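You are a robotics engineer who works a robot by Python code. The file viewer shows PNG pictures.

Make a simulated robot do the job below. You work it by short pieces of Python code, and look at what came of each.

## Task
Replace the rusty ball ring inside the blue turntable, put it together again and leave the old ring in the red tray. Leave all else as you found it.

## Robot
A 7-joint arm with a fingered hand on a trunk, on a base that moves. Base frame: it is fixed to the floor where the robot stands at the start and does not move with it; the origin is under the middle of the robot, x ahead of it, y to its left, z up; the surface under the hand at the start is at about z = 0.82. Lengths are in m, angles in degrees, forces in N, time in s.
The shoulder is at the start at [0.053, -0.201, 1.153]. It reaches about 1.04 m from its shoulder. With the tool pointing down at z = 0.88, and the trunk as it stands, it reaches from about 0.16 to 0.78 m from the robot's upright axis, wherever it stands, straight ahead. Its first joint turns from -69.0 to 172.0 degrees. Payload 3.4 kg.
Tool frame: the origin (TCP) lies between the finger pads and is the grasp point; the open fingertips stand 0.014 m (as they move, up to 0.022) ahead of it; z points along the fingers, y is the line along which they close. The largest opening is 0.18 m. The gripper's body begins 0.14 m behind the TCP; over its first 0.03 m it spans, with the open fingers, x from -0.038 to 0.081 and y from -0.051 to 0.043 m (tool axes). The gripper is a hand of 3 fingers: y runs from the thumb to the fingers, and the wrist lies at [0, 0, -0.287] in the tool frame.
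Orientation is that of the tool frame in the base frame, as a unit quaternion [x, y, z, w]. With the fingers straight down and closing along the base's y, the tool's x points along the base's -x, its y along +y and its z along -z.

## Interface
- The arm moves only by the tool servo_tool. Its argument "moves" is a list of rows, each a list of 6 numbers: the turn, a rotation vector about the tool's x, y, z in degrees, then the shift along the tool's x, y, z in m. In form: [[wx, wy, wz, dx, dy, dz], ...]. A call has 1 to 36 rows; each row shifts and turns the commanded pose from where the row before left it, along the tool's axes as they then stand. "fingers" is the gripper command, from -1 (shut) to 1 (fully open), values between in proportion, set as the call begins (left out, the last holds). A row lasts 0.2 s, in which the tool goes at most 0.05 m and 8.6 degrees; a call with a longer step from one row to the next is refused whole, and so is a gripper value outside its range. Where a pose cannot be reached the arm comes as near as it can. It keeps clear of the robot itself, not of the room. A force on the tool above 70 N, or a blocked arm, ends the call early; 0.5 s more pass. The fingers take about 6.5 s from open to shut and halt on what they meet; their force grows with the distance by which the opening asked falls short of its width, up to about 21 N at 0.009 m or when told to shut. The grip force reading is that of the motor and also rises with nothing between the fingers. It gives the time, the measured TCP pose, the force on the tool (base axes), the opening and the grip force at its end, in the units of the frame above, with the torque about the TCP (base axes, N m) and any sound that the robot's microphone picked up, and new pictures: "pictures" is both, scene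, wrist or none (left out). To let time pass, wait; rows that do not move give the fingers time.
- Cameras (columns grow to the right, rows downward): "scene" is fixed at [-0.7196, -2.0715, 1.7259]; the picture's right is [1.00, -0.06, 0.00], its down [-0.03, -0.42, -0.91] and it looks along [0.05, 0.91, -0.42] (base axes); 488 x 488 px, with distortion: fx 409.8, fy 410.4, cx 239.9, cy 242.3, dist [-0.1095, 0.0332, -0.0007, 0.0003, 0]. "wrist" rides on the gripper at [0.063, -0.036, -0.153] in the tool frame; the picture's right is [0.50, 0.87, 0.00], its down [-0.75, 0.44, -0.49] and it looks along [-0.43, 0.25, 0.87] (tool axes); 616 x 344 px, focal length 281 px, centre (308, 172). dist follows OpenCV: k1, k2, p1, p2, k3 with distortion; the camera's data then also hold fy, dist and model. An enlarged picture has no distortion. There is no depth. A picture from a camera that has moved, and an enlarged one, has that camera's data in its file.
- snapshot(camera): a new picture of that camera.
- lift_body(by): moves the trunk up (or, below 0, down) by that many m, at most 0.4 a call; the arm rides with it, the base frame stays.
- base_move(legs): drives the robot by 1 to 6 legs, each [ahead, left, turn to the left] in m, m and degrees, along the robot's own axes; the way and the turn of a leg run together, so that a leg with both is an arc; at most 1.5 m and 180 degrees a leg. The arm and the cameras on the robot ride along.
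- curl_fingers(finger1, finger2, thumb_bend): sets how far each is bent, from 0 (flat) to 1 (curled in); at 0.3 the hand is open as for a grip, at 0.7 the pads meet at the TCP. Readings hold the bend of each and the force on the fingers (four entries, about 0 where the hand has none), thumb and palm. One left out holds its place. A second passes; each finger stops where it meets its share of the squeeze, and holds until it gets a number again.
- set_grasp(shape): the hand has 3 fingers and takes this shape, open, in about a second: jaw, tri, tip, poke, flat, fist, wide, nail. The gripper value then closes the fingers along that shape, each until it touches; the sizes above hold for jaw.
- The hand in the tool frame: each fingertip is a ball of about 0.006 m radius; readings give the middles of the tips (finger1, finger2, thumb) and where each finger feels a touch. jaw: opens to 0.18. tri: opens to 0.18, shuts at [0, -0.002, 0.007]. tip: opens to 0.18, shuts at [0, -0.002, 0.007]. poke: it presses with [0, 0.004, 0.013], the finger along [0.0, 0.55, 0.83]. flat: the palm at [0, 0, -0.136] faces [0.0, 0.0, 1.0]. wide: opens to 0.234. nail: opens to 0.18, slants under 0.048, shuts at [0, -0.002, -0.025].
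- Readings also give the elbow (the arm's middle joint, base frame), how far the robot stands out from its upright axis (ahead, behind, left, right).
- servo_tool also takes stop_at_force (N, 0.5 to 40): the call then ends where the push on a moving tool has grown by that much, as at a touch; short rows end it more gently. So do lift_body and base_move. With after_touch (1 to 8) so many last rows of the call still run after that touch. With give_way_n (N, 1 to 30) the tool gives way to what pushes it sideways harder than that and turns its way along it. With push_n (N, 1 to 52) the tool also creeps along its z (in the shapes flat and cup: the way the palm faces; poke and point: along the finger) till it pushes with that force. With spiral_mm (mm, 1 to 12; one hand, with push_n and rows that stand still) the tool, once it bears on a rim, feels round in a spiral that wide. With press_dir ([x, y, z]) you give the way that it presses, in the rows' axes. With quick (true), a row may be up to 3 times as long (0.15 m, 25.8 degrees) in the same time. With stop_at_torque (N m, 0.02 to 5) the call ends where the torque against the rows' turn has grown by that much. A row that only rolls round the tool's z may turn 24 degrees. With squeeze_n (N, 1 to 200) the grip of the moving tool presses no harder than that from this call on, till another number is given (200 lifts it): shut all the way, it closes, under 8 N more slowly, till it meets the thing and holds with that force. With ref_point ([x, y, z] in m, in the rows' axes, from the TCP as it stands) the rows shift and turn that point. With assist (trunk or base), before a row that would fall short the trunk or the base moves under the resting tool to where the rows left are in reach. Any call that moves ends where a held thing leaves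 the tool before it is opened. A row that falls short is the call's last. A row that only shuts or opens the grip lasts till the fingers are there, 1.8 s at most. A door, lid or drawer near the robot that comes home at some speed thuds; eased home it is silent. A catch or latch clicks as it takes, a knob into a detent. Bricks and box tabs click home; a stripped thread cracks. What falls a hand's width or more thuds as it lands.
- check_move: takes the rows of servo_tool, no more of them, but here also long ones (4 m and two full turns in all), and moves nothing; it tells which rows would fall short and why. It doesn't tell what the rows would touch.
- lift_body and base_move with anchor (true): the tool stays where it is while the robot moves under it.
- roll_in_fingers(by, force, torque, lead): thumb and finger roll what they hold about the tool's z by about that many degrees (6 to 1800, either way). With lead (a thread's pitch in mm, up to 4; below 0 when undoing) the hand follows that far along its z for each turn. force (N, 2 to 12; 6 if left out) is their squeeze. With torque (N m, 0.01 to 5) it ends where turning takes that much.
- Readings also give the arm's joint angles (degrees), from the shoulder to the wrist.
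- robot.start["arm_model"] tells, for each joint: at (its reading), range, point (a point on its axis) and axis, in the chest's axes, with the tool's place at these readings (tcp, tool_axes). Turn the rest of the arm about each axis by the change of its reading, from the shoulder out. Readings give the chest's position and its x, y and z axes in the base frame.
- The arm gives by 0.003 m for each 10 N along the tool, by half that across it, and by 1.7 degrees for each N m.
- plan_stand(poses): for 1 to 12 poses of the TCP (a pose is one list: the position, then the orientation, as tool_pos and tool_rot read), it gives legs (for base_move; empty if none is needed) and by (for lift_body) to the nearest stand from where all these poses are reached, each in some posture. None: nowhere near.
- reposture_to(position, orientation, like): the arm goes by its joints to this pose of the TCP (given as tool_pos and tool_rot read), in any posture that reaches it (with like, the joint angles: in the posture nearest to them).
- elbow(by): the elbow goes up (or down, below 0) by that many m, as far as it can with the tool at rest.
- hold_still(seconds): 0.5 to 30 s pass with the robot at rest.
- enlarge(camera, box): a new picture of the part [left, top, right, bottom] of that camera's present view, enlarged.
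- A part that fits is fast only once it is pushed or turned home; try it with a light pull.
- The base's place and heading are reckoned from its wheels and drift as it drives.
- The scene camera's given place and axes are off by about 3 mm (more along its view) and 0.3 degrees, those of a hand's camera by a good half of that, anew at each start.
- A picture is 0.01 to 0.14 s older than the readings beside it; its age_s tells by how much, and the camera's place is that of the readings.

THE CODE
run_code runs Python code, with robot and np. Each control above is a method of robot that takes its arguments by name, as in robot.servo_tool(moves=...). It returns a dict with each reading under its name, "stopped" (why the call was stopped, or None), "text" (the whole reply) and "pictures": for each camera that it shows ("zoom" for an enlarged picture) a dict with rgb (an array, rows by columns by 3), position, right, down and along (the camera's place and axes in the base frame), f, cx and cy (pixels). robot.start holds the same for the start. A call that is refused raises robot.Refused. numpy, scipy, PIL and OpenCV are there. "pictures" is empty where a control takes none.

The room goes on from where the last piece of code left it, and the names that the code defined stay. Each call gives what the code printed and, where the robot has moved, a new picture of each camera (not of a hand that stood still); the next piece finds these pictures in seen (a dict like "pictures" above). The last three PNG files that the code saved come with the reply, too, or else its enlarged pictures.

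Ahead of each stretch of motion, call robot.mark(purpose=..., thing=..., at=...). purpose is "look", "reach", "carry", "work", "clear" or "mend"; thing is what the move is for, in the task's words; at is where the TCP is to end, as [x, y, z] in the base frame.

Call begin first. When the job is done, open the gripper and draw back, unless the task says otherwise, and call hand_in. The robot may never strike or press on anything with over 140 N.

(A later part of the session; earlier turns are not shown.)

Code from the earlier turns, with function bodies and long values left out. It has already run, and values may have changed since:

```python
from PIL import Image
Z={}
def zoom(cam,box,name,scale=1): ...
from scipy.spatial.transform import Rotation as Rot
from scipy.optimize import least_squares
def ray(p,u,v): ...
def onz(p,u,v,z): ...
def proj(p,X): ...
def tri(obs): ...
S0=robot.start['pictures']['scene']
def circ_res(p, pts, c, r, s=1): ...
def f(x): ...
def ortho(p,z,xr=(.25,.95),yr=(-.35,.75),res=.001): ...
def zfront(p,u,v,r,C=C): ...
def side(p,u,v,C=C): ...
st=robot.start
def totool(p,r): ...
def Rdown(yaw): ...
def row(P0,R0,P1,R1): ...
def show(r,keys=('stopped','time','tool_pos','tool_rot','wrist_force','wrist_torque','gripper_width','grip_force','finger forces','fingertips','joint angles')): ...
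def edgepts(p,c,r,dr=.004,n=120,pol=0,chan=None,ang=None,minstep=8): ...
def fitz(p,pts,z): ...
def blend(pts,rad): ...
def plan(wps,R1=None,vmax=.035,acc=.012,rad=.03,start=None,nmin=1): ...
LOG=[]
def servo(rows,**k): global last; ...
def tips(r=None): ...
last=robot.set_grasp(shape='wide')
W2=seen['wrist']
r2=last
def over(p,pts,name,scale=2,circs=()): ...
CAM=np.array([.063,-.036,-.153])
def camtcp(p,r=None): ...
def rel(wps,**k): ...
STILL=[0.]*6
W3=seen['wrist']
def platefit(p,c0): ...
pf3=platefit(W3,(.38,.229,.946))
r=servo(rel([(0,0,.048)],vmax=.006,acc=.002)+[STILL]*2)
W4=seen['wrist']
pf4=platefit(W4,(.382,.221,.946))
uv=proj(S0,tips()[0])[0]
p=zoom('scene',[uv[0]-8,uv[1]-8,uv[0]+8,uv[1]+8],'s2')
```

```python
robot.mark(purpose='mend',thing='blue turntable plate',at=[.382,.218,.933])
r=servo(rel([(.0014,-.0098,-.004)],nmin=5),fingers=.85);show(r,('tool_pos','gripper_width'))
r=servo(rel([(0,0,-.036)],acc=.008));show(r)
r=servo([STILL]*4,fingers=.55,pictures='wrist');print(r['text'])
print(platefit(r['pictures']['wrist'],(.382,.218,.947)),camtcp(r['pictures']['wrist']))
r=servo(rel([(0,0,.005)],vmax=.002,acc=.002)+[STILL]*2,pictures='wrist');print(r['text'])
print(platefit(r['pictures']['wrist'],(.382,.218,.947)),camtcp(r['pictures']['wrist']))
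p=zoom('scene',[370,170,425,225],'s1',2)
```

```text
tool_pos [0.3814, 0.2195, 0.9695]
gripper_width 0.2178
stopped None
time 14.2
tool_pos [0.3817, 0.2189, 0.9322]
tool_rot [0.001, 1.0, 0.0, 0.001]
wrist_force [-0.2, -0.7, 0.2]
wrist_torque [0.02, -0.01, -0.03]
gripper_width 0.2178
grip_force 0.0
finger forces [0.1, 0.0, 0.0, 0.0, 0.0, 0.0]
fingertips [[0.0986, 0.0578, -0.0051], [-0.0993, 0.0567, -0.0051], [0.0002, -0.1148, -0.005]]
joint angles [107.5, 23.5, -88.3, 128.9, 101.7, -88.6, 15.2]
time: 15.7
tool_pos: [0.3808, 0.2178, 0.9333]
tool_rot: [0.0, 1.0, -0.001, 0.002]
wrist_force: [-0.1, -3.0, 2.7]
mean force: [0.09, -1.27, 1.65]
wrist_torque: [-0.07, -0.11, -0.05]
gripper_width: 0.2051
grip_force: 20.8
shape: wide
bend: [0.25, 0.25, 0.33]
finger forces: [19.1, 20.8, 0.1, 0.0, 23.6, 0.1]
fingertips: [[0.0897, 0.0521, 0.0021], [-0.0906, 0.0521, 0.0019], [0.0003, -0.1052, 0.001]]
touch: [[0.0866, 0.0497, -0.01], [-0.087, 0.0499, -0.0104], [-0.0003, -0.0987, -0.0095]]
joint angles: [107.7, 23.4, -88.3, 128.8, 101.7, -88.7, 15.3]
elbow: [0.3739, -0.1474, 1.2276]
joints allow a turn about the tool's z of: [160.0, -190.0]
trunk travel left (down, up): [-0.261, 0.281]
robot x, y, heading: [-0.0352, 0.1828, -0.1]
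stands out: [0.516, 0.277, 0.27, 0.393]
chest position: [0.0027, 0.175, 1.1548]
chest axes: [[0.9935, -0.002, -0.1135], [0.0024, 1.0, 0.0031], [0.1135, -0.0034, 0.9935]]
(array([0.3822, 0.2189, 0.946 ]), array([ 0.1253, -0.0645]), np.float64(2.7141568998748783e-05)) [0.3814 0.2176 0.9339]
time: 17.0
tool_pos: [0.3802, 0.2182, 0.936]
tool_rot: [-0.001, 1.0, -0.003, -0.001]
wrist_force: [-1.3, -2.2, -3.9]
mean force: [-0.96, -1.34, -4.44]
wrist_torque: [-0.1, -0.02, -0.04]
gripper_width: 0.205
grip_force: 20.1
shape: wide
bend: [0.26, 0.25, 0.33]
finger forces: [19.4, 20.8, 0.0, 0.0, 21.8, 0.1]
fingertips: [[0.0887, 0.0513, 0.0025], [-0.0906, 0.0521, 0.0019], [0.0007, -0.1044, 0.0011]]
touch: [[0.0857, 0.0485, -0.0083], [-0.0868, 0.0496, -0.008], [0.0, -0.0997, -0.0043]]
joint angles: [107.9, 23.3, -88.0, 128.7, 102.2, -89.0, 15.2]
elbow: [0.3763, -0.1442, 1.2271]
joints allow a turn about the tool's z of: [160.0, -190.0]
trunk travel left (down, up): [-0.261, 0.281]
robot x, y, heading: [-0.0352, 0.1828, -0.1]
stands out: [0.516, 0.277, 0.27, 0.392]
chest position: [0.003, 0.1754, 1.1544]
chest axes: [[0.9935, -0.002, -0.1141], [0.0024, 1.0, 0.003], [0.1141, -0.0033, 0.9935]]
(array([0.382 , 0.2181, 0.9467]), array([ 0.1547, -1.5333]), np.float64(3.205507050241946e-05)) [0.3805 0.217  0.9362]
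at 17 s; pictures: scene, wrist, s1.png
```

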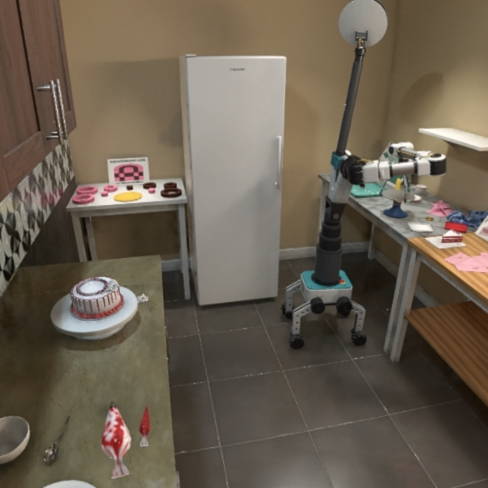

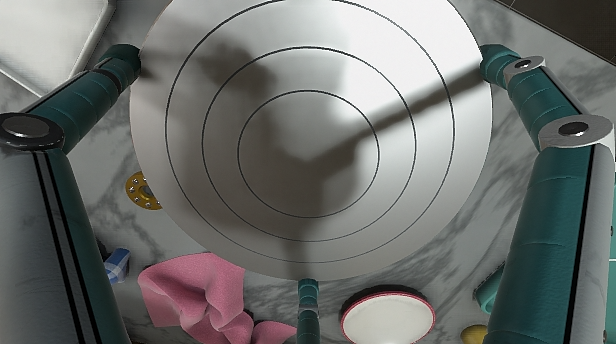

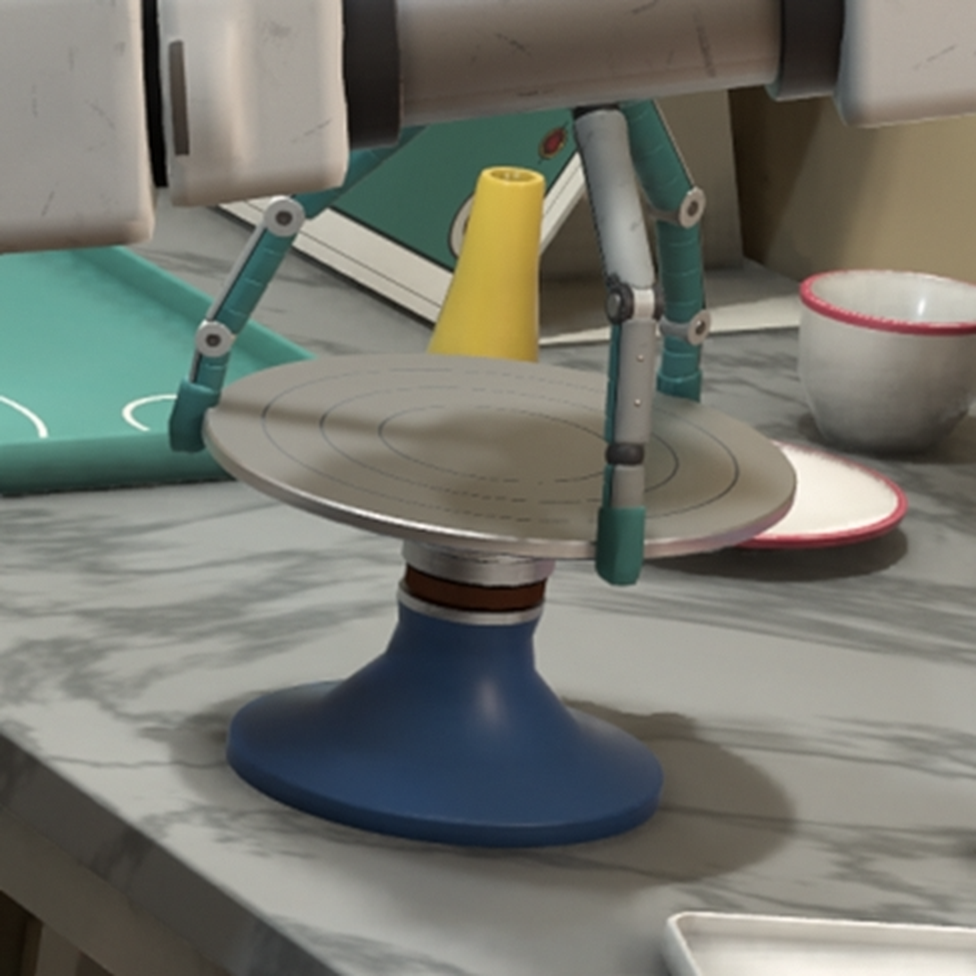

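```python
r=robot.snapshot(camera='wrist');W5=r['pictures']['wrist'];print(r['text'])
print(platefit(W5,(.382,.218,.947)),camtcp(W5))
zoom('wrist',[0,30,200,160],'w5',2)
zoom('wrist',[416,30,616,160],'w6',2)
uv=proj(S0,tips()[2]+[0,0,.04])[0]
p=zoom('scene',[uv[0]-8,uv[1]-8,uv[0]+8,uv[1]+8],'s2',2)
```

```text
taken
(array([0.382 , 0.2181, 0.9467]), array([ 0.1488, -1.5333]), np.float64(3.236656005335681e-05)) [0.3805 0.217  0.9362]
at 17 s; pictures: w5.png, w6.png, s2.png
```

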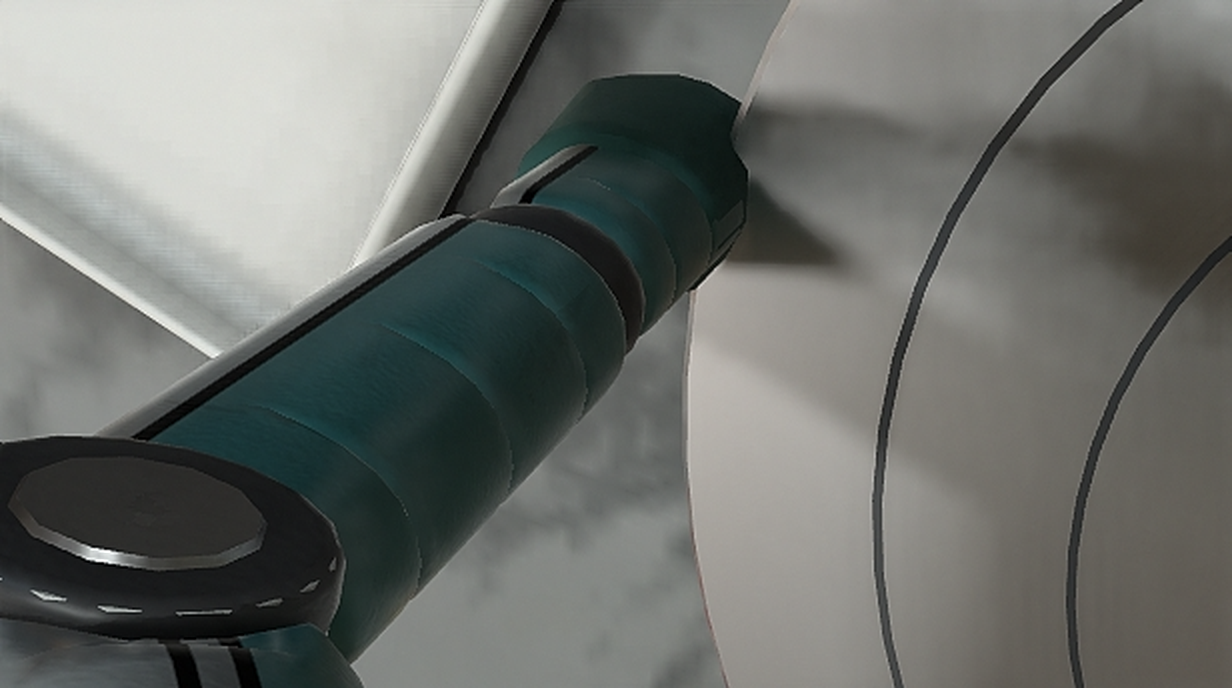

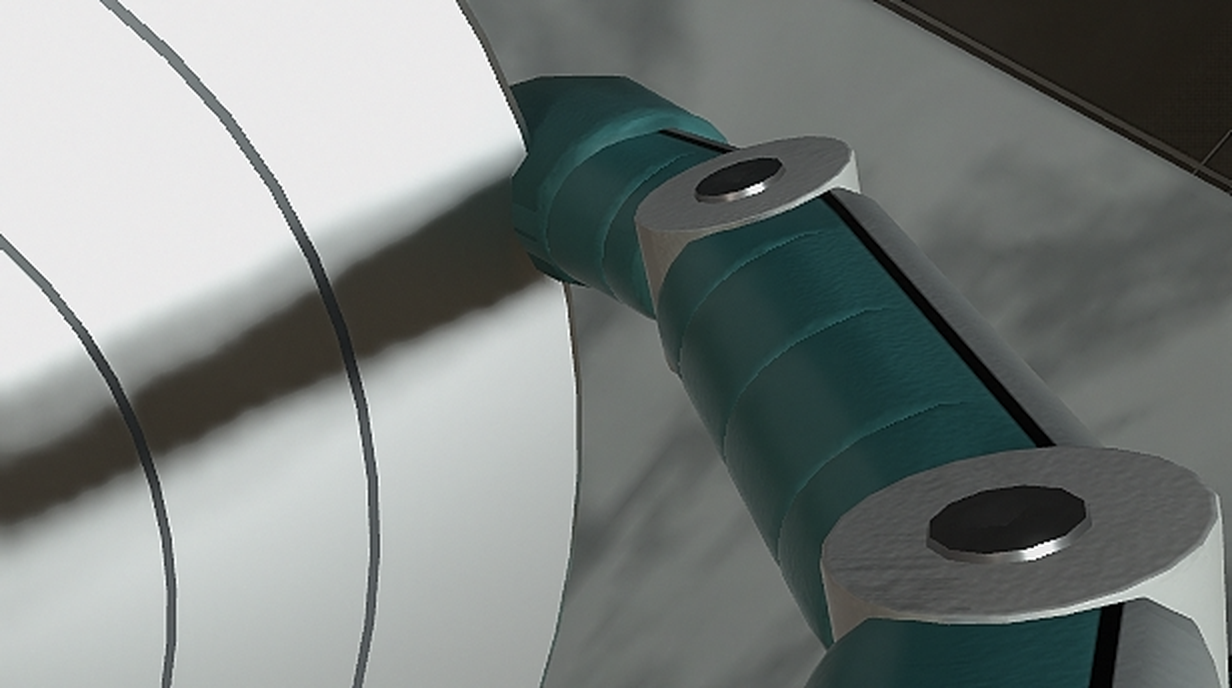

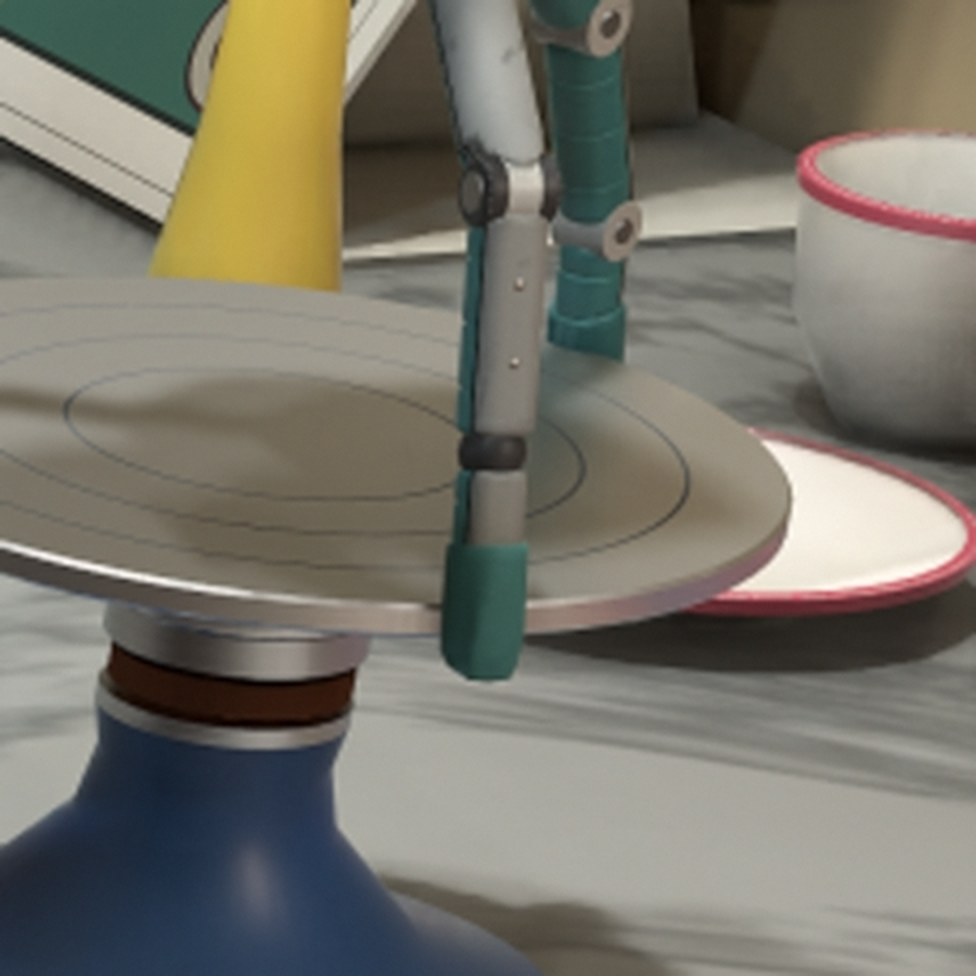

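```python
def inplane(p,uv,e,n,off):
    o,d=ray(totool(p,last),uv[0]/2,uv[1]/2);t=(off-o@n)/(d@n);X=o+t*d;return np.array([X@e,X[2]])
eT,nT=np.array([0,-1,0.]),np.array([1,0,0.]);e1=np.array([.866,.5,0]);n1=np.array([.5,-.866,0])
for nm,p,e,n,a,b,off in [('T dist',Z['w5'],eT,nT,(528,199),(596,148),.0055),('T mid',Z['w5'],eT,nT,(140,438),(465,217),.007),('F dist',Z['w6'],e1,n1,(728,150),(662,131),.0055),('F mid',Z['w6'],e1,n1,(1048,445),(825,193),.007),('F joints',Z['w6'],e1,n1,(1010,520),(740,178),.009)]:
    A,B=inplane(p,a,e,n,off),inplane(p,b,e,n,off);print(nm,A,B,np.degrees(np.arctan2(*(B-A))))
print(inplane(Z['w5'],(140,505),eT,nT,.01))
for r in LOG[-3:]:print(r['time'],r['tool_rot'],r['wrist_force'],r.get('mean force'),r['wrist_torque'])
```

```text
T dist [ 0.0987 -0.0371] [ 0.102  -0.0231] 13.40503300405236
T mid [ 0.0888 -0.0828] [ 0.097 -0.047] 12.787551702138266
F dist [ 0.1031 -0.0296] [ 0.1036 -0.0204] 3.194726708585319
F mid [ 0.0866 -0.0808] [ 0.0994 -0.046 ] 20.217866788440915
F joints [ 0.0801 -0.0874] [ 0.0967 -0.0421] 20.090991515762
[ 0.0827 -0.0909]
14.2 [0.001, 1.0, 0.0, 0.001] [-0.2, -0.7, 0.2] None [0.02, -0.01, -0.03]
15.7 [0.0, 1.0, -0.001, 0.002] [-0.1, -3.0, 2.7] [0.09, -1.27, 1.65] [-0.07, -0.11, -0.05]
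17.0 [-0.001, 1.0, -0.003, -0.001] [-1.3, -2.2, -3.9] [-0.96, -1.34, -4.44] [-0.1, -0.02, -0.04]
at 17 s; pictures: none, as the robot has not moved
```

```python
def wsnap():return robot.snapshot(camera='wrist')['pictures']['wrist']
K=('time','tool_pos','wrist_force','mean force','wrist_torque','finger forces','fingertips','touch')
for i in range(2):
    last=robot.hold_still(seconds=1);show(last,K)
    w=wsnap();print(platefit(w,(.382,.218,.947)),camtcp(w))
```

```text
time 18.0
tool_pos [0.3802, 0.2181, 0.9363]
wrist_force [0.0, -1.2, -3.8]
mean force [-1.17, -1.65, -4.09]
wrist_torque [-0.11, 0.01, 0.03]
finger forces [19.3, 21.0, 0.0, 0.0, 21.8, 0.0]
fingertips [[0.0887, 0.0513, 0.0025], [-0.0906, 0.0521, 0.0019], [0.0007, -0.1044, 0.0011]]
touch [[0.0866, 0.0489, -0.0092], [-0.0865, 0.0496, -0.0073], [-0.0002, -0.0993, -0.0046]]
>> touch: [[0.0866, 0.0489, -0.0092], [-0.0865, 0.0496, -0.0073], [-0.0002, -0.0993, -0.0046]]
(array([0.3821, 0.2178, 0.9468]), array([ 0.1457, -1.8695]), np.float64(3.3587564416438787e-05)) [0.3805 0.2168 0.9365]
time 19.0
tool_pos [0.38, 0.2181, 0.9362]
wrist_force [-1.6, -1.1, -3.3]
mean force [-1.21, -1.26, -3.2]
wrist_torque [-0.13, 0.01, 0.02]
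finger forces [19.5, 21.7, 0.0, 0.0, 22.0, 0.0]
fingertips [[0.0887, 0.0513, 0.0025], [-0.0914, 0.0519, 0.0016], [0.0007, -0.1044, 0.0011]]
touch [[0.0844, 0.0489, -0.0094], [-0.0872, 0.0491, -0.0078], [-0.0002, -0.1005, -0.004]]
>> touch: [[0.0844, 0.0489, -0.0094], [-0.0872, 0.0491, -0.0078], [-0.0002, -0.1005, -0.004]]
(array([0.3821, 0.2177, 0.9469]), array([ 0.1054, -2.0028]), np.float64(3.451777316725718e-05)) [0.3804 0.2168 0.9365]
at 19 s; pictures: scene, wrist
```

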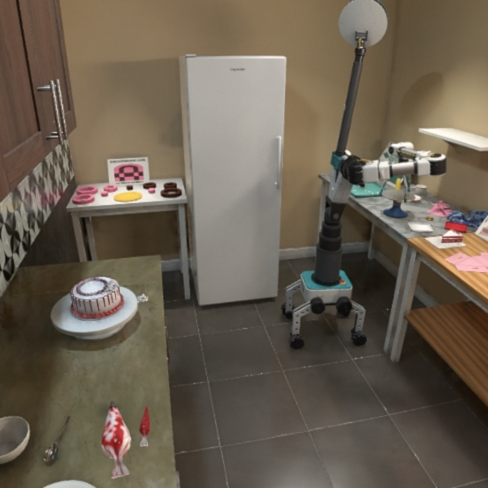

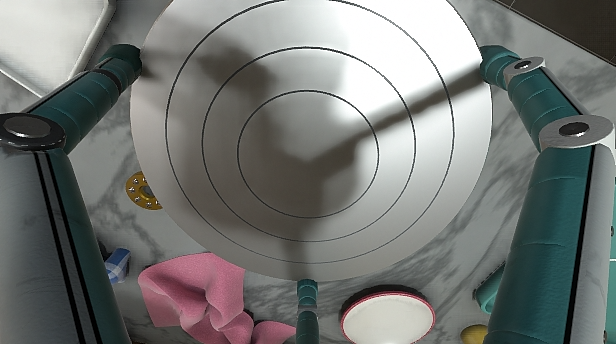

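```python
def inplane2(p,rd,uv,e,n,off):
    o,d=ray(totool(p,rd),uv[0]/2,uv[1]/2);o=CAM;t=(off-o@n)/(d@n);X=o+t*d;return np.array([X@e,X[2]])
for nm,p,rd,e,n,a,b,off in [('T dist .18',Z['w_f2'],st,eT,nT,(586,206),(634,161),.0055),('T mid .18',Z['w_f2'],st,eT,nT,(339,404),(548,224),.007),('T dist .234',W2,r2,eT,nT,(86,103),(106,80),.0055),('T mid .234',W2,r2,eT,nT,(0,172),(66,114),.007)]:
    A,B=inplane2(p,rd,a,e,n,off),inplane2(p,rd,b,e,n,off);print(nm,A,B,np.degrees(np.arctan2(*(B-A))))
zoom('wrist',[70,40,150,100],'w5',2)
zoom('wrist',[470,35,550,95],'w6',2)
zoom('wrist',[270,265,350,325],'w7',2)
```

```text
T dist .18 [ 0.0904 -0.0303] [ 0.0937 -0.0156] 12.680510063511322
T mid .18 [ 0.0809 -0.0758] [ 0.0885 -0.0401] 12.066461961695763
T dist .234 [ 0.1119 -0.0445] [ 0.1175 -0.0322] 24.545944180012093
T mid .234 [ 0.0991 -0.0759] [ 0.108  -0.0539] 22.068813885777534
at 19 s; pictures: w5.png, w6.png, w7.png
```

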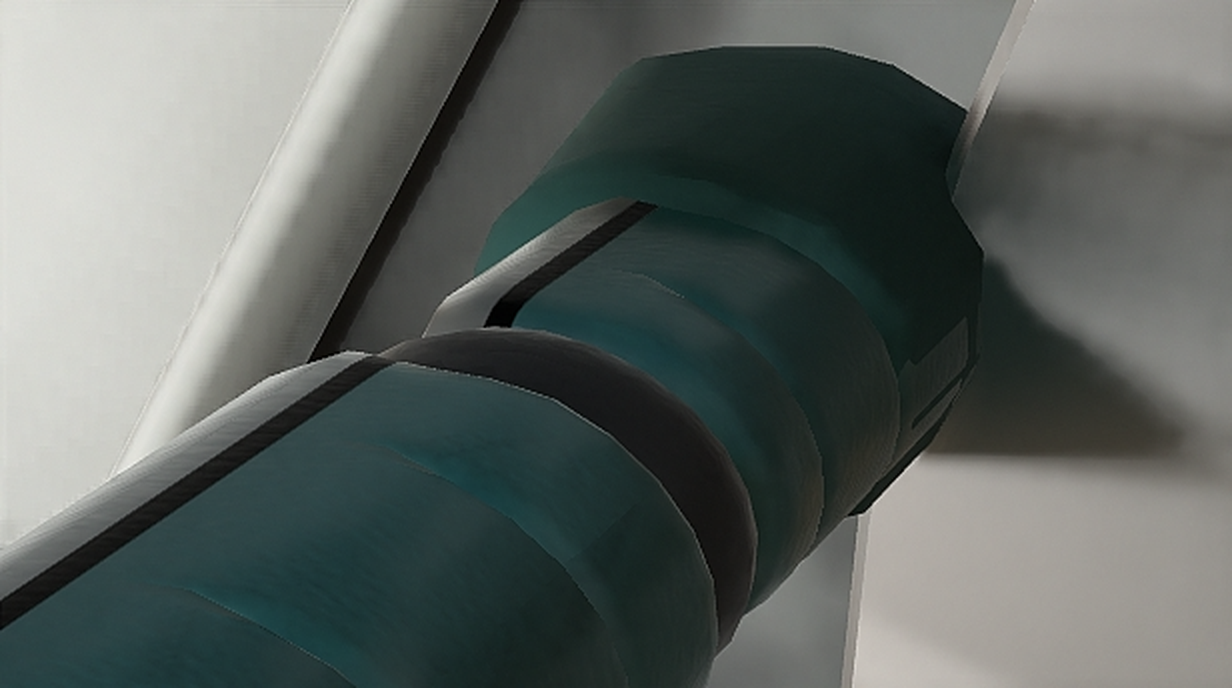

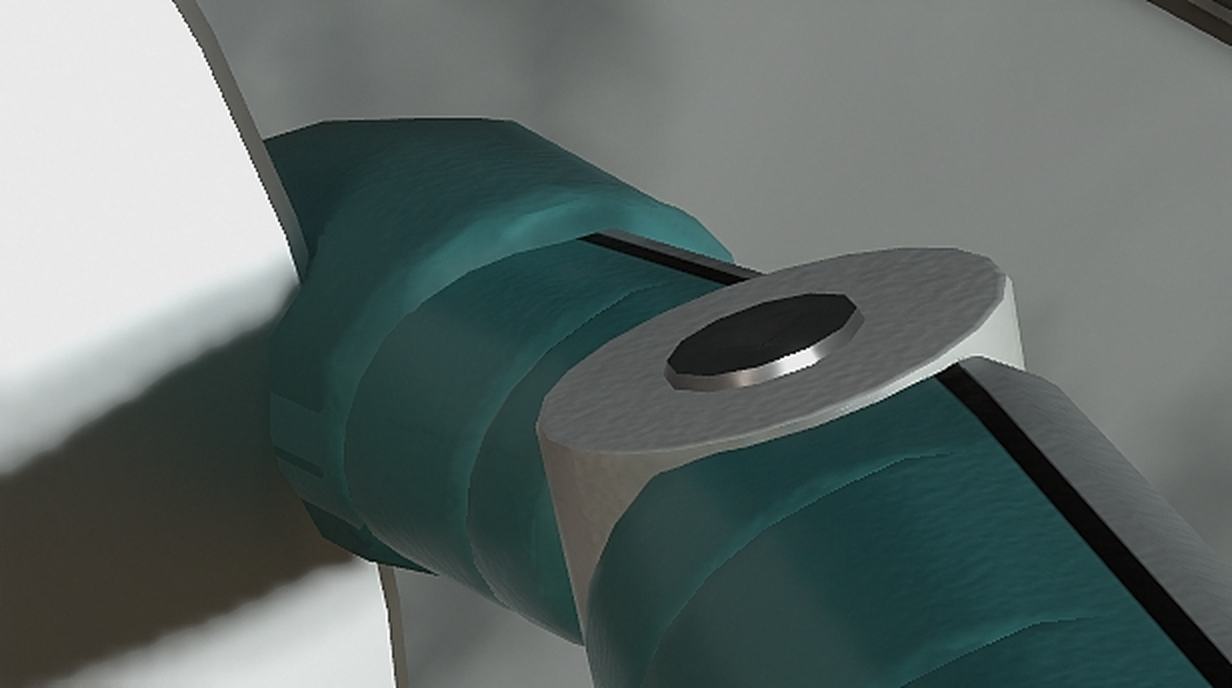

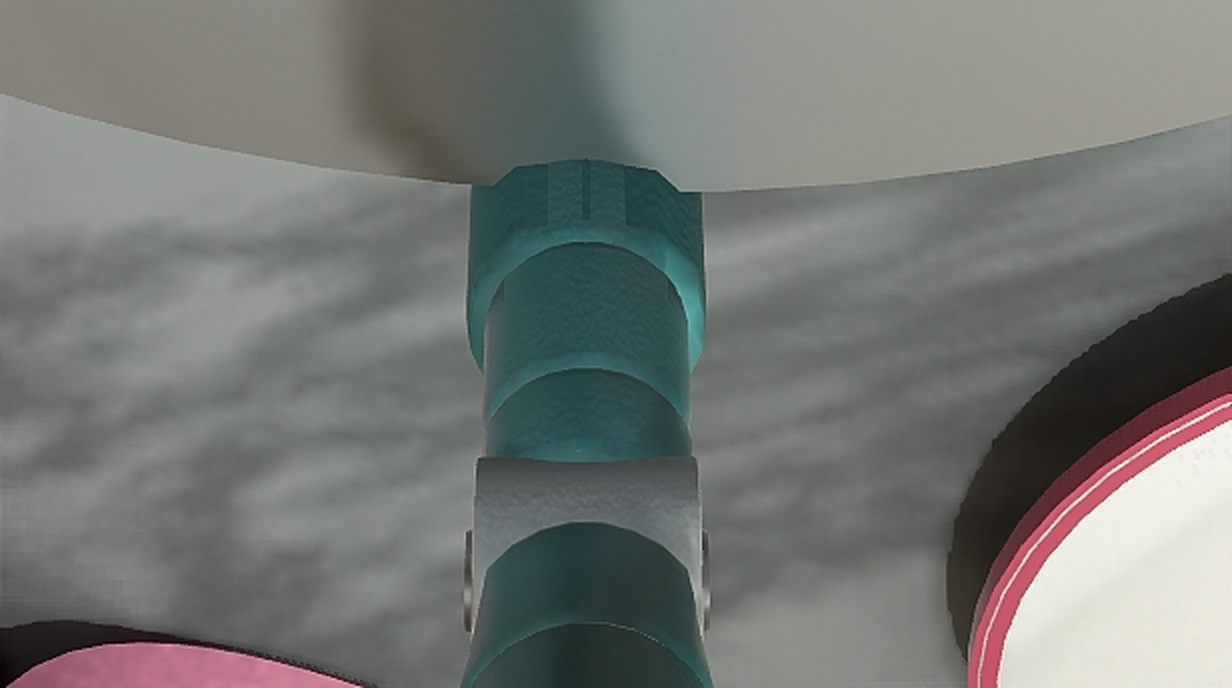

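```python
CMD=[np.array([.3817,.2182,.938]),Rot.from_quat([.001,1,0,.0005])]
def servo(rows,**k):
    global last
    last=robot.servo_tool(moves=rows,**k);LOG.append(last)
    if last['stopped'] or 'commanded pose is now' in last['text'] or 'push_n' in k or 'give_way_n' in k:
        CMD[0]=np.array(last['tool_pos']);CMD[1]=Rot.from_quat(last['tool_rot'])
    else:
        for w in rows:
            CMD[0]=CMD[0]+CMD[1].apply(w[3:]);CMD[1]=CMD[1]*Rot.from_rotvec(np.radians(w[:3]))
    return last
def to(wps,R=None,**k):return plan(wps,R,start=tuple(CMD),**k)
def rel(wps,R=None,**k):return to([CMD[0]+np.array(w) for w in wps],R,**k)
RL=Rot.from_euler('x',5.5,degrees=True)*CMD[1];RV=CMD[1]
PC=np.array([.3818,.2184,.946]);OFF=np.array([0,.004,-.0128])
G=PC-RL.apply(OFF);print(G)
robot.mark(purpose='mend',thing='blue turntable plate',at=list(G))
r=servo(rel([(0,0,-.003)],nmin=3),fingers=.86);show(r,('tool_pos','gripper_width'))
r=servo(to([G],RL,nmin=3),pictures='wrist');show(r)
print(platefit(r['pictures']['wrist'],PC),camtcp(r['pictures']['wrist']))
r=servo([STILL]*4,fingers=.55,pictures='wrist');show(r,K)
print(platefit(r['pictures']['wrist'],PC),camtcp(r['pictures']['wrist']))
r=servo(rel([(0,0,.006)],vmax=.002,acc=.002)+[STILL]*3,pictures='wrist');show(r,K)
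print(platefit(r['pictures']['wrist'],PC),camtcp(r['pictures']['wrist']))
p=zoom('scene',[370,170,425,225],'s1',2)
```

```text
[0.3818 0.2156 0.9329]
tool_pos [0.3826, 0.2184, 0.9333]
gripper_width 0.2166
stopped None
time 21.9
tool_pos [0.3814, 0.2154, 0.9314]
tool_rot [0.0, 0.999, 0.049, 0.002]
wrist_force [0.0, -0.9, -0.5]
wrist_torque [-0.01, -0.02, -0.02]
gripper_width 0.2166
grip_force 0.1
finger forces [0.1, 0.0, 0.1, 0.1, 0.1, 0.1]
fingertips [[0.0994, 0.0568, -0.0055], [-0.1004, 0.0576, -0.0046], [0.0, -0.1151, -0.0046]]
joint angles [105.5, 28.4, -86.9, 132.1, 99.2, -84.9, 13.9]
(array([0.3827, 0.2183, 0.9469]), array([-0.0359, -0.1745]), np.float64(2.5857408504303958e-05)) [0.3819 0.2138 0.9333]
time 23.4
tool_pos [0.3809, 0.2136, 0.934]
wrist_force [-0.1, -2.4, 2.7]
mean force [-0.34, -1.46, 1.8]
wrist_torque [0.06, -0.01, 0.02]
finger forces [21.4, 21.7, 0.0, 0.0, 26.4, 0.0]
fingertips [[0.0913, 0.0533, 0.0003], [-0.0922, 0.0532, 0.0008], [0.0001, -0.1011, 0.0031]]
touch [[0.088, 0.0513, -0.0058], [-0.0887, 0.0526, -0.0051], [-0.0005, -0.094, -0.0201]]
>> touch: [[0.088, 0.0513, -0.0058], [-0.0887, 0.0526, -0.0051], [-0.0005, -0.094, -0.0201]]
(array([0.3831, 0.2197, 0.9466]), array([-0.0109, -0.1402]), np.float64(2.7908111670360558e-05)) [0.3822 0.2143 0.9337]
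time 24.9
tool_pos [0.3799, 0.2154, 0.9358]
wrist_force [0.2, -2.0, -6.1]
mean force [-0.08, -2.7, -6.74]
wrist_torque [0.0, 0.02, 0.0]
finger forces [19.8, 21.3, 0.0, 0.1, 25.7, 0.0]
fingertips [[0.0901, 0.053, 0.0009], [-0.0922, 0.0532, 0.0008], [0.0001, -0.1011, 0.0031]]
touch [[0.0873, 0.0513, -0.003], [-0.089, 0.0523, -0.0018], [-0.0002, -0.0938, -0.0192]]
>> touch: [[0.0873, 0.0513, -0.003], [-0.089, 0.0523, -0.0018], [-0.0002, -0.0938, -0.0192]]
(array([0.3824, 0.2198, 0.9473]), array([0.0837, 0.9638]), np.float64(3.5569084697206765e-05)) [0.3807 0.2141 0.9367]
at 25 s; pictures: scene, wrist, s1.png
```

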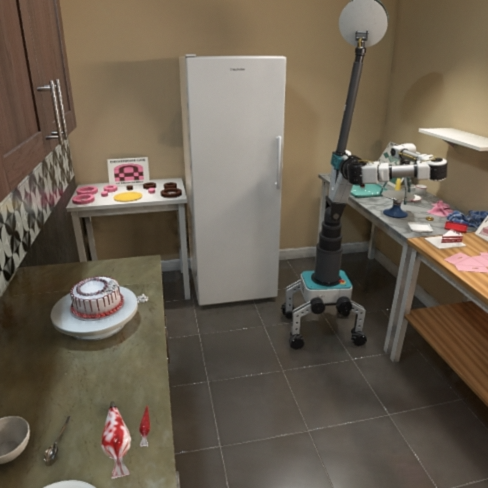

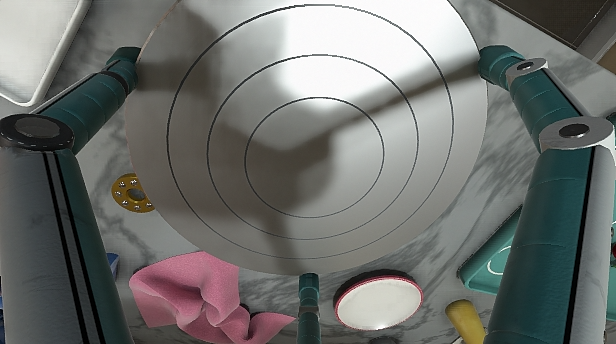

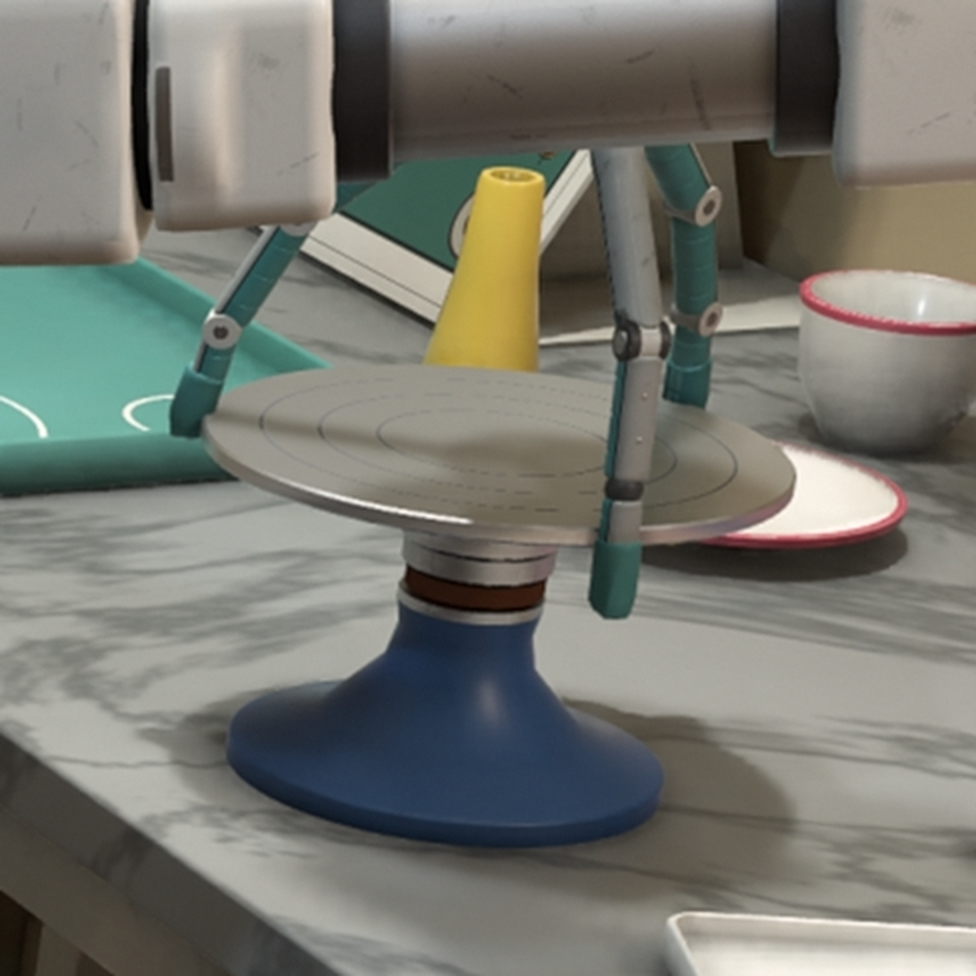

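```python
PC=np.array([.3823,.2185,.9465]);OFF=np.array([0,.003,-.026])
G=PC-RV.apply(OFF);print(G)
robot.mark(purpose='mend',thing='blue turntable plate',at=list(G))
r=servo(rel([(0,0,-.004)],nmin=3),fingers=.88);show(r,('tool_pos','gripper_width'))
r=servo(to([G],RV,nmin=3),pictures='wrist');show(r)
print(platefit(r['pictures']['wrist'],PC),camtcp(r['pictures']['wrist']))
r=servo([STILL]*4,fingers=.55,pictures='wrist');show(r,K)
print(platefit(r['pictures']['wrist'],PC),camtcp(r['pictures']['wrist']))
r=servo(rel([(0,0,.007)],vmax=.002,acc=.002)+[STILL]*3,pictures='wrist');show(r,K)
print(platefit(r['pictures']['wrist'],PC),camtcp(r['pictures']['wrist']))
p=zoom('scene',[370,170,425,225],'s1',2)
```

```text
[0.3823 0.2155 0.9205]
tool_pos [0.3817, 0.2169, 0.934]
gripper_width 0.2195
stopped None
time 28.4
tool_pos [0.3821, 0.2151, 0.9194]
tool_rot [0.001, 1.0, 0.001, 0.002]
wrist_force [-0.3, 1.0, -0.7]
wrist_torque [0.03, 0.0, -0.04]
gripper_width 0.2195
grip_force 0.1
finger forces [0.0, 0.0, 0.0, 0.0, 0.1, 0.1]
fingertips [[0.1, 0.0581, -0.0056], [-0.1001, 0.0586, -0.0057], [0.0012, -0.1168, -0.006]]
joint angles [106.0, 24.1, -89.2, 129.6, 99.5, -88.2, 15.2]
(array([0.3811, 0.2194, 0.9467]), array([-0.0606, -0.1013]), np.float64(1.713776518805568e-05)) [0.3817 0.2148 0.9203]
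time 29.9
tool_pos [0.3817, 0.2148, 0.9204]
wrist_force [-0.5, 0.2, 3.0]
mean force [-0.64, 0.27, 1.68]
wrist_torque [-0.11, 0.0, 0.0]
finger forces [25.6, 26.1, 0.0, 0.0, 25.4, 0.0]
fingertips [[0.0915, 0.0527, 0.0001], [-0.0918, 0.0527, -0.0002], [-0.0007, -0.1046, 0.0009]]
touch [[0.0885, 0.0507, -0.0232], [-0.0877, 0.051, -0.0223], [-0.0002, -0.0958, -0.0232]]
>> touch: [[0.0885, 0.0507, -0.0232], [-0.0877, 0.051, -0.0223], [-0.0002, -0.0958, -0.0232]]
(array([0.3813, 0.2199, 0.9463]), array([-0.0406, -0.3139]), np.float64(2.9057459966126686e-05)) [0.3812 0.2151 0.9209]
time 31.6
tool_pos [0.3818, 0.2147, 0.9264]
wrist_force [-1.3, -1.4, -2.9]
mean force [-0.84, -0.71, -2.64]
wrist_torque [-0.21, 0.02, -0.02]
finger forces [22.8, 24.7, 0.1, 0.1, 21.9, 0.1]
fingertips [[0.0904, 0.0512, -0.0004], [-0.0925, 0.0515, 0.0005], [-0.0003, -0.104, 0.0023]]
touch [[0.0871, 0.0492, -0.021], [-0.0883, 0.0498, -0.0202], [0.0001, -0.0966, -0.0128]]
>> touch: [[0.0871, 0.0492, -0.021], [-0.0883, 0.0498, -0.0202], [0.0001, -0.0966, -0.0128]]
(array([0.3828, 0.2167, 0.948 ]), array([-0.0517, -3.9209]), np.float64(2.9118707889269624e-05)) [0.3824 0.2138 0.9266]
at 32 s; pictures: scene, wrist, s1.png
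```

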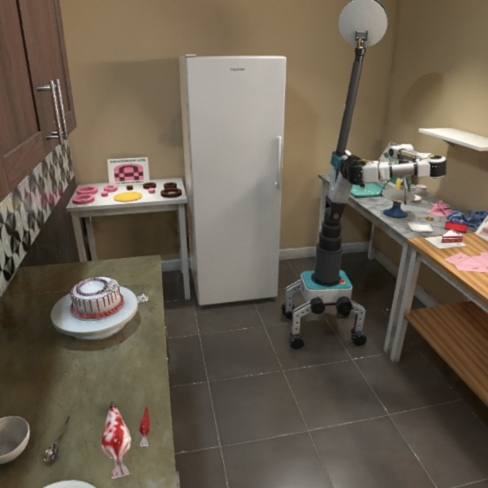

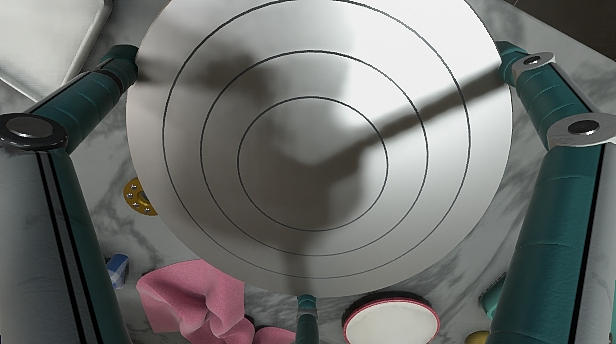

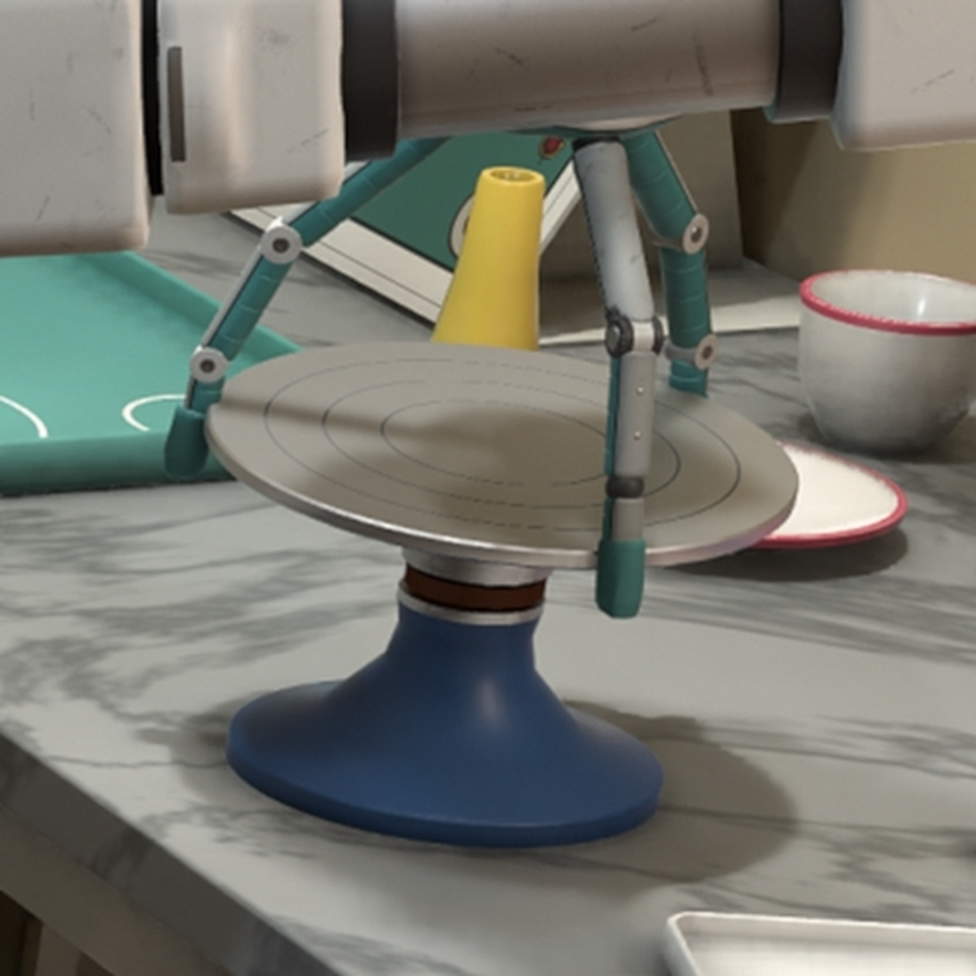

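```python
AM=robot.start['arm_model'];q0=np.array(AM['at']);AP=np.array(AM['point']);AX=np.array(AM['axis']);RNG=np.array(AM['range'])
def fk(q,chest,axes):
    R=np.eye(3);t=np.zeros(3);pts=[]
    for i in range(7):
        pts.append(R@AP[i]+t)
        Ri=Rot.from_rotvec(AX[i]/np.linalg.norm(AX[i])*np.radians(q[i]-q0[i])).as_matrix()
        t=t+R@(AP[i]-Ri@AP[i]);R=R@Ri
    A=np.array(axes).T
    return A@(R@AM['tcp']+t)+chest,A@R@np.array(AM['tool_axes']).T,np.array(pts)@A.T+chest
ch=np.array(last['chest position']);cax=last['chest axes']
P,R,J=fk(last['joint angles'],ch,cax);print(P,last['tool_pos'],R,J,last['elbow'])
def Rside(az,pitch,roll=0):
    a,t=np.radians([az,pitch]);z=np.array([np.cos(a)*np.cos(t),np.sin(a)*np.cos(t),-np.sin(t)]);x=np.array([np.sin(a),-np.cos(a),0])
    return Rot.from_matrix(np.c_[x,np.cross(z,x),z])*Rot.from_euler('z',roll,degrees=True)
def ik(Pd,Rd,qs,chest,w=1e-4):
    def f(q):
        P,R,_=fk(q,chest,cax);return np.r_[P-Pd,.3*(Rd.inv()*Rot.from_matrix(R)).as_rotvec(),w*np.radians(q-qs)]
    s=least_squares(f,np.clip(qs,RNG[:,0]+.1,RNG[:,1]-.1),bounds=(RNG[:,0],RNG[:,1]),max_nfev=60);return s.x,np.linalg.norm(s.fun[:6])
rng=np.random.default_rng(0)
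for lift in(0,.15,.25):
  for az in(35,50):
    print('lift',lift,'az',az);out=[]
    for i in range(10):
        q,e=ik(np.array([.37,.208,.956]),Rside(az,5),rng.uniform(RNG[:,0],RNG[:,1]),ch+[0,0,lift])
        if e<1e-3:out.append((q.round(0),fk(q,ch+[0,0,lift],cax)[2][3].round(2)))
    for o in sorted(out,key=lambda o:o[1][0]):print('  ',*o)
Image.fromarray(ortho(W2,.838,xr=(.2,.65),yr=(-.15,.55),res=.0007)).save('o1.png')
```

```text
[0.3781 0.2171 0.9293] [0.3818, 0.2147, 0.9264] [[-1.     -0.0004  0.0088]
 [-0.0005  1.     -0.006 ]
 [-0.0088 -0.0061 -0.9999]] [[ 0.017   0.0533  1.1546]
 [ 0.0167 -0.0216  1.1546]
 [ 0.1205 -0.0688  1.1734]
 [ 0.3751 -0.1497  1.2203]
 [ 0.3754 -0.0316  1.2231]
 [ 0.3756  0.2188  1.2166]
 [ 0.3761  0.2185  1.1615]] [0.374, -0.1473, 1.2207]
lift 0 az 35
lift 0 az 50
   [ -10.   40.  -12.  144. -124.   27.  -19.] [-0.04 -0.26  0.86]
   [ 22.  64. -69. 144. -53. -26. -91.] [ 0.08 -0.35  0.97]
   [ 26.  64. -73. 144. -55. -27. -88.] [ 0.09 -0.36  0.97]
   [-66. 147.  11. 143. -66. -77. -41.] [ 0.34 -0.23  1.22]
lift 0.15 az 35
   [ -38.  -18.   -1.  123.  -99.   45. -102.] [-0.21  0.1   1.02]
   [ -31.   18.  -34.  130.  -23.   -6. -164.] [-0.19 -0.12  0.99]
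   [ -31.   15.  -22.  123.  -82.    8. -101.] [-0.19 -0.11  0.99]
   [ -23.   31.  -21.  132. -164.    7.   -2.] [-0.12 -0.21  1.  ]
   [ -23.   31.  -21.  132. -164.    7.   -2.] [-0.12 -0.21  1.  ]
   [162. 145. 142. 123. -93. -13. -76.] [-0.1  -0.23  1.  ]
   [ 26.  52. -92. 123. -79. -50. -71.] [ 0.1  -0.3   1.06]
lift 0.15 az 50
   [-28.  -3.   1. 121. -96.  53. -90.] [-0.17  0.    0.97]
   [-20.  36. -36. 136.  18.  -8. 172.] [-0.1  -0.23  1.  ]
   [160. 144. 144. 136.  18.  -8. 172.] [-0.1  -0.23  1.  ]
   [ 162.  143.  145.  124.  -47.    5. -122.] [-0.09 -0.24  1.  ]
   [ -1.  54. -39. 136. 159.   9.  54.] [ 0.01 -0.32  1.06]
   [ 19.  60. -66. 141. 127.  23.  88.] [ 0.07 -0.34  1.1 ]
   [ 36.  60. -92. 121. -94. -32. -47.] [ 0.13 -0.34  1.11]
   [ 47.  61. -99. 141. 118.  38. 101.] [ 0.15 -0.34  1.14]
lift 0.25 az 35
   [-36. -19.  -1. 128.  74. -46.  87.] [-0.2   0.1   1.11]
   [ -30.   12.  -29.  113.  -25.   10. -164.] [-0.18 -0.09  1.08]
   [ -17.   33.  -33.  111. -144.  -13.  -23.] [-0.09 -0.22  1.09]
   [   3.   44.  -65.  106. -104.  -35.  -52.] [ 0.01 -0.27  1.11]
   [ 15.  48. -79. 128. 106.  45.  97.] [ 0.07 -0.29  1.13]
   [ 18.  46. -84. 106. -95. -46. -55.] [ 0.08 -0.28  1.12]
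   [  35.   47. -102.  128.  108.   59.  101.] [ 0.14 -0.28  1.15]
   [  39.   44. -112.  106.  -83.  -62.  -54.] [ 0.17 -0.27  1.15]
   [  45.   43. -119.  106.  -81.  -67.  -54.] [ 0.19 -0.26  1.16]
lift 0.25 az 50
   [-28.   2.  -5. 126.  80. -45.  97.] [-0.17 -0.03  1.07]
   [-27. -16.   7. 126.  75. -65.  93.] [-0.16  0.08  1.08]
   [-10.  42. -35. 123. 133.  -4.  69.] [-0.04 -0.27  1.11]
   [170. 138. 145. 123. 134.  -4.  67.] [-0.04 -0.27  1.11]
   [170. 137. 137. 126.  85.   4. 112.] [-0.04 -0.27  1.11]
   [   8.   50.  -57.  108. -138.  -19.  -12.] [ 0.04 -0.3   1.14]
   [ 11.  53. -68. 126.  94.  22. 111.] [ 0.05 -0.31  1.15]
   [  42.   51. -104.  104. -103.  -43.  -35.] [ 0.16 -0.3   1.18]
at 32 s; pictures: o1.png
```

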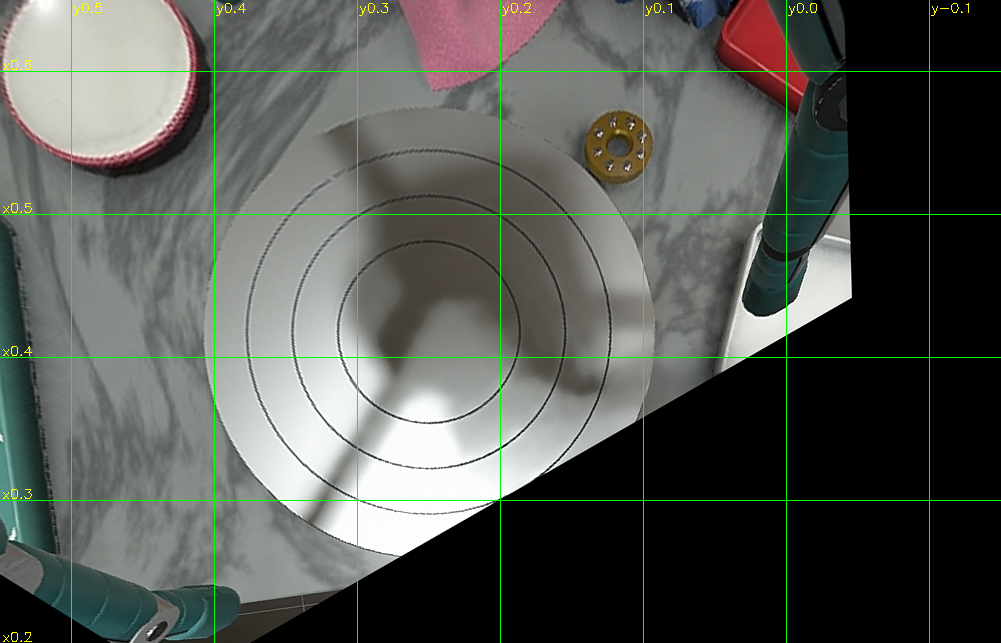

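```python
robot.mark(purpose='mend',thing='blue turntable plate',at=[.382,.2155,1.09])
r=servo(rel([(0,0,-.005)],nmin=3),fingers=.88);show(r,('tool_pos','gripper_width','finger forces'))
last=robot.lift_body(by=.17);print(last['text'])
CMD[0]=np.array(last['tool_pos']);CMD[1]=Rot.from_quat(last['tool_rot'])
W6=wsnap();r6=last;pf6=platefit(W6,PC);print(pf6,camtcp(W6))
p=zoom('scene',[360,160,450,250],'s1',2)
```

```text
tool_pos [0.3815, 0.2163, 0.922]
gripper_width 0.2195
finger forces [0.0, 0.1, 0.0, 0.1, 0.0, 0.0]
time: 35.5
tool_pos: [0.3824, 0.2145, 1.0914]
tool_rot: [0.0, 1.0, 0.001, 0.001]
wrist_force: [-0.4, -0.1, 0.7]
wrist_torque: [0.0, -0.01, -0.01]
gripper_width: 0.2184
grip_force: 0.1
shape: wide
bend: [0.16, 0.16, 0.33]
finger forces: [0.0, 0.1, 0.0, 0.0, 0.0, 0.1]
fingertips: [[0.1007, 0.0582, -0.0066], [-0.1011, 0.0582, -0.0071], [0.0003, -0.1157, -0.0065]]
joint angles: [89.0, 23.2, -79.5, 124.8, 94.3, -99.0, 11.6]
elbow: [0.3526, -0.1464, 1.3209]
trunk travel left (down, up): [-0.432, 0.111]
robot x, y, heading: [-0.0353, 0.1828, -0.1]
stands out: [0.528, 0.278, 0.27, 0.395]
chest position: [-0.0282, 0.1765, 1.3259]
chest axes: [[0.9999, -0.0023, -0.0103], [0.0023, 1.0, 0.0027], [0.0103, -0.0027, 0.9999]]
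(array([0.3828, 0.22  , 0.947 ]), array([ 0.0133, -0.2054]), np.float64(8.517721588100977e-05)) [0.3828 0.2151 1.0925]
at 35 s; pictures: scene, wrist, s1.png
```

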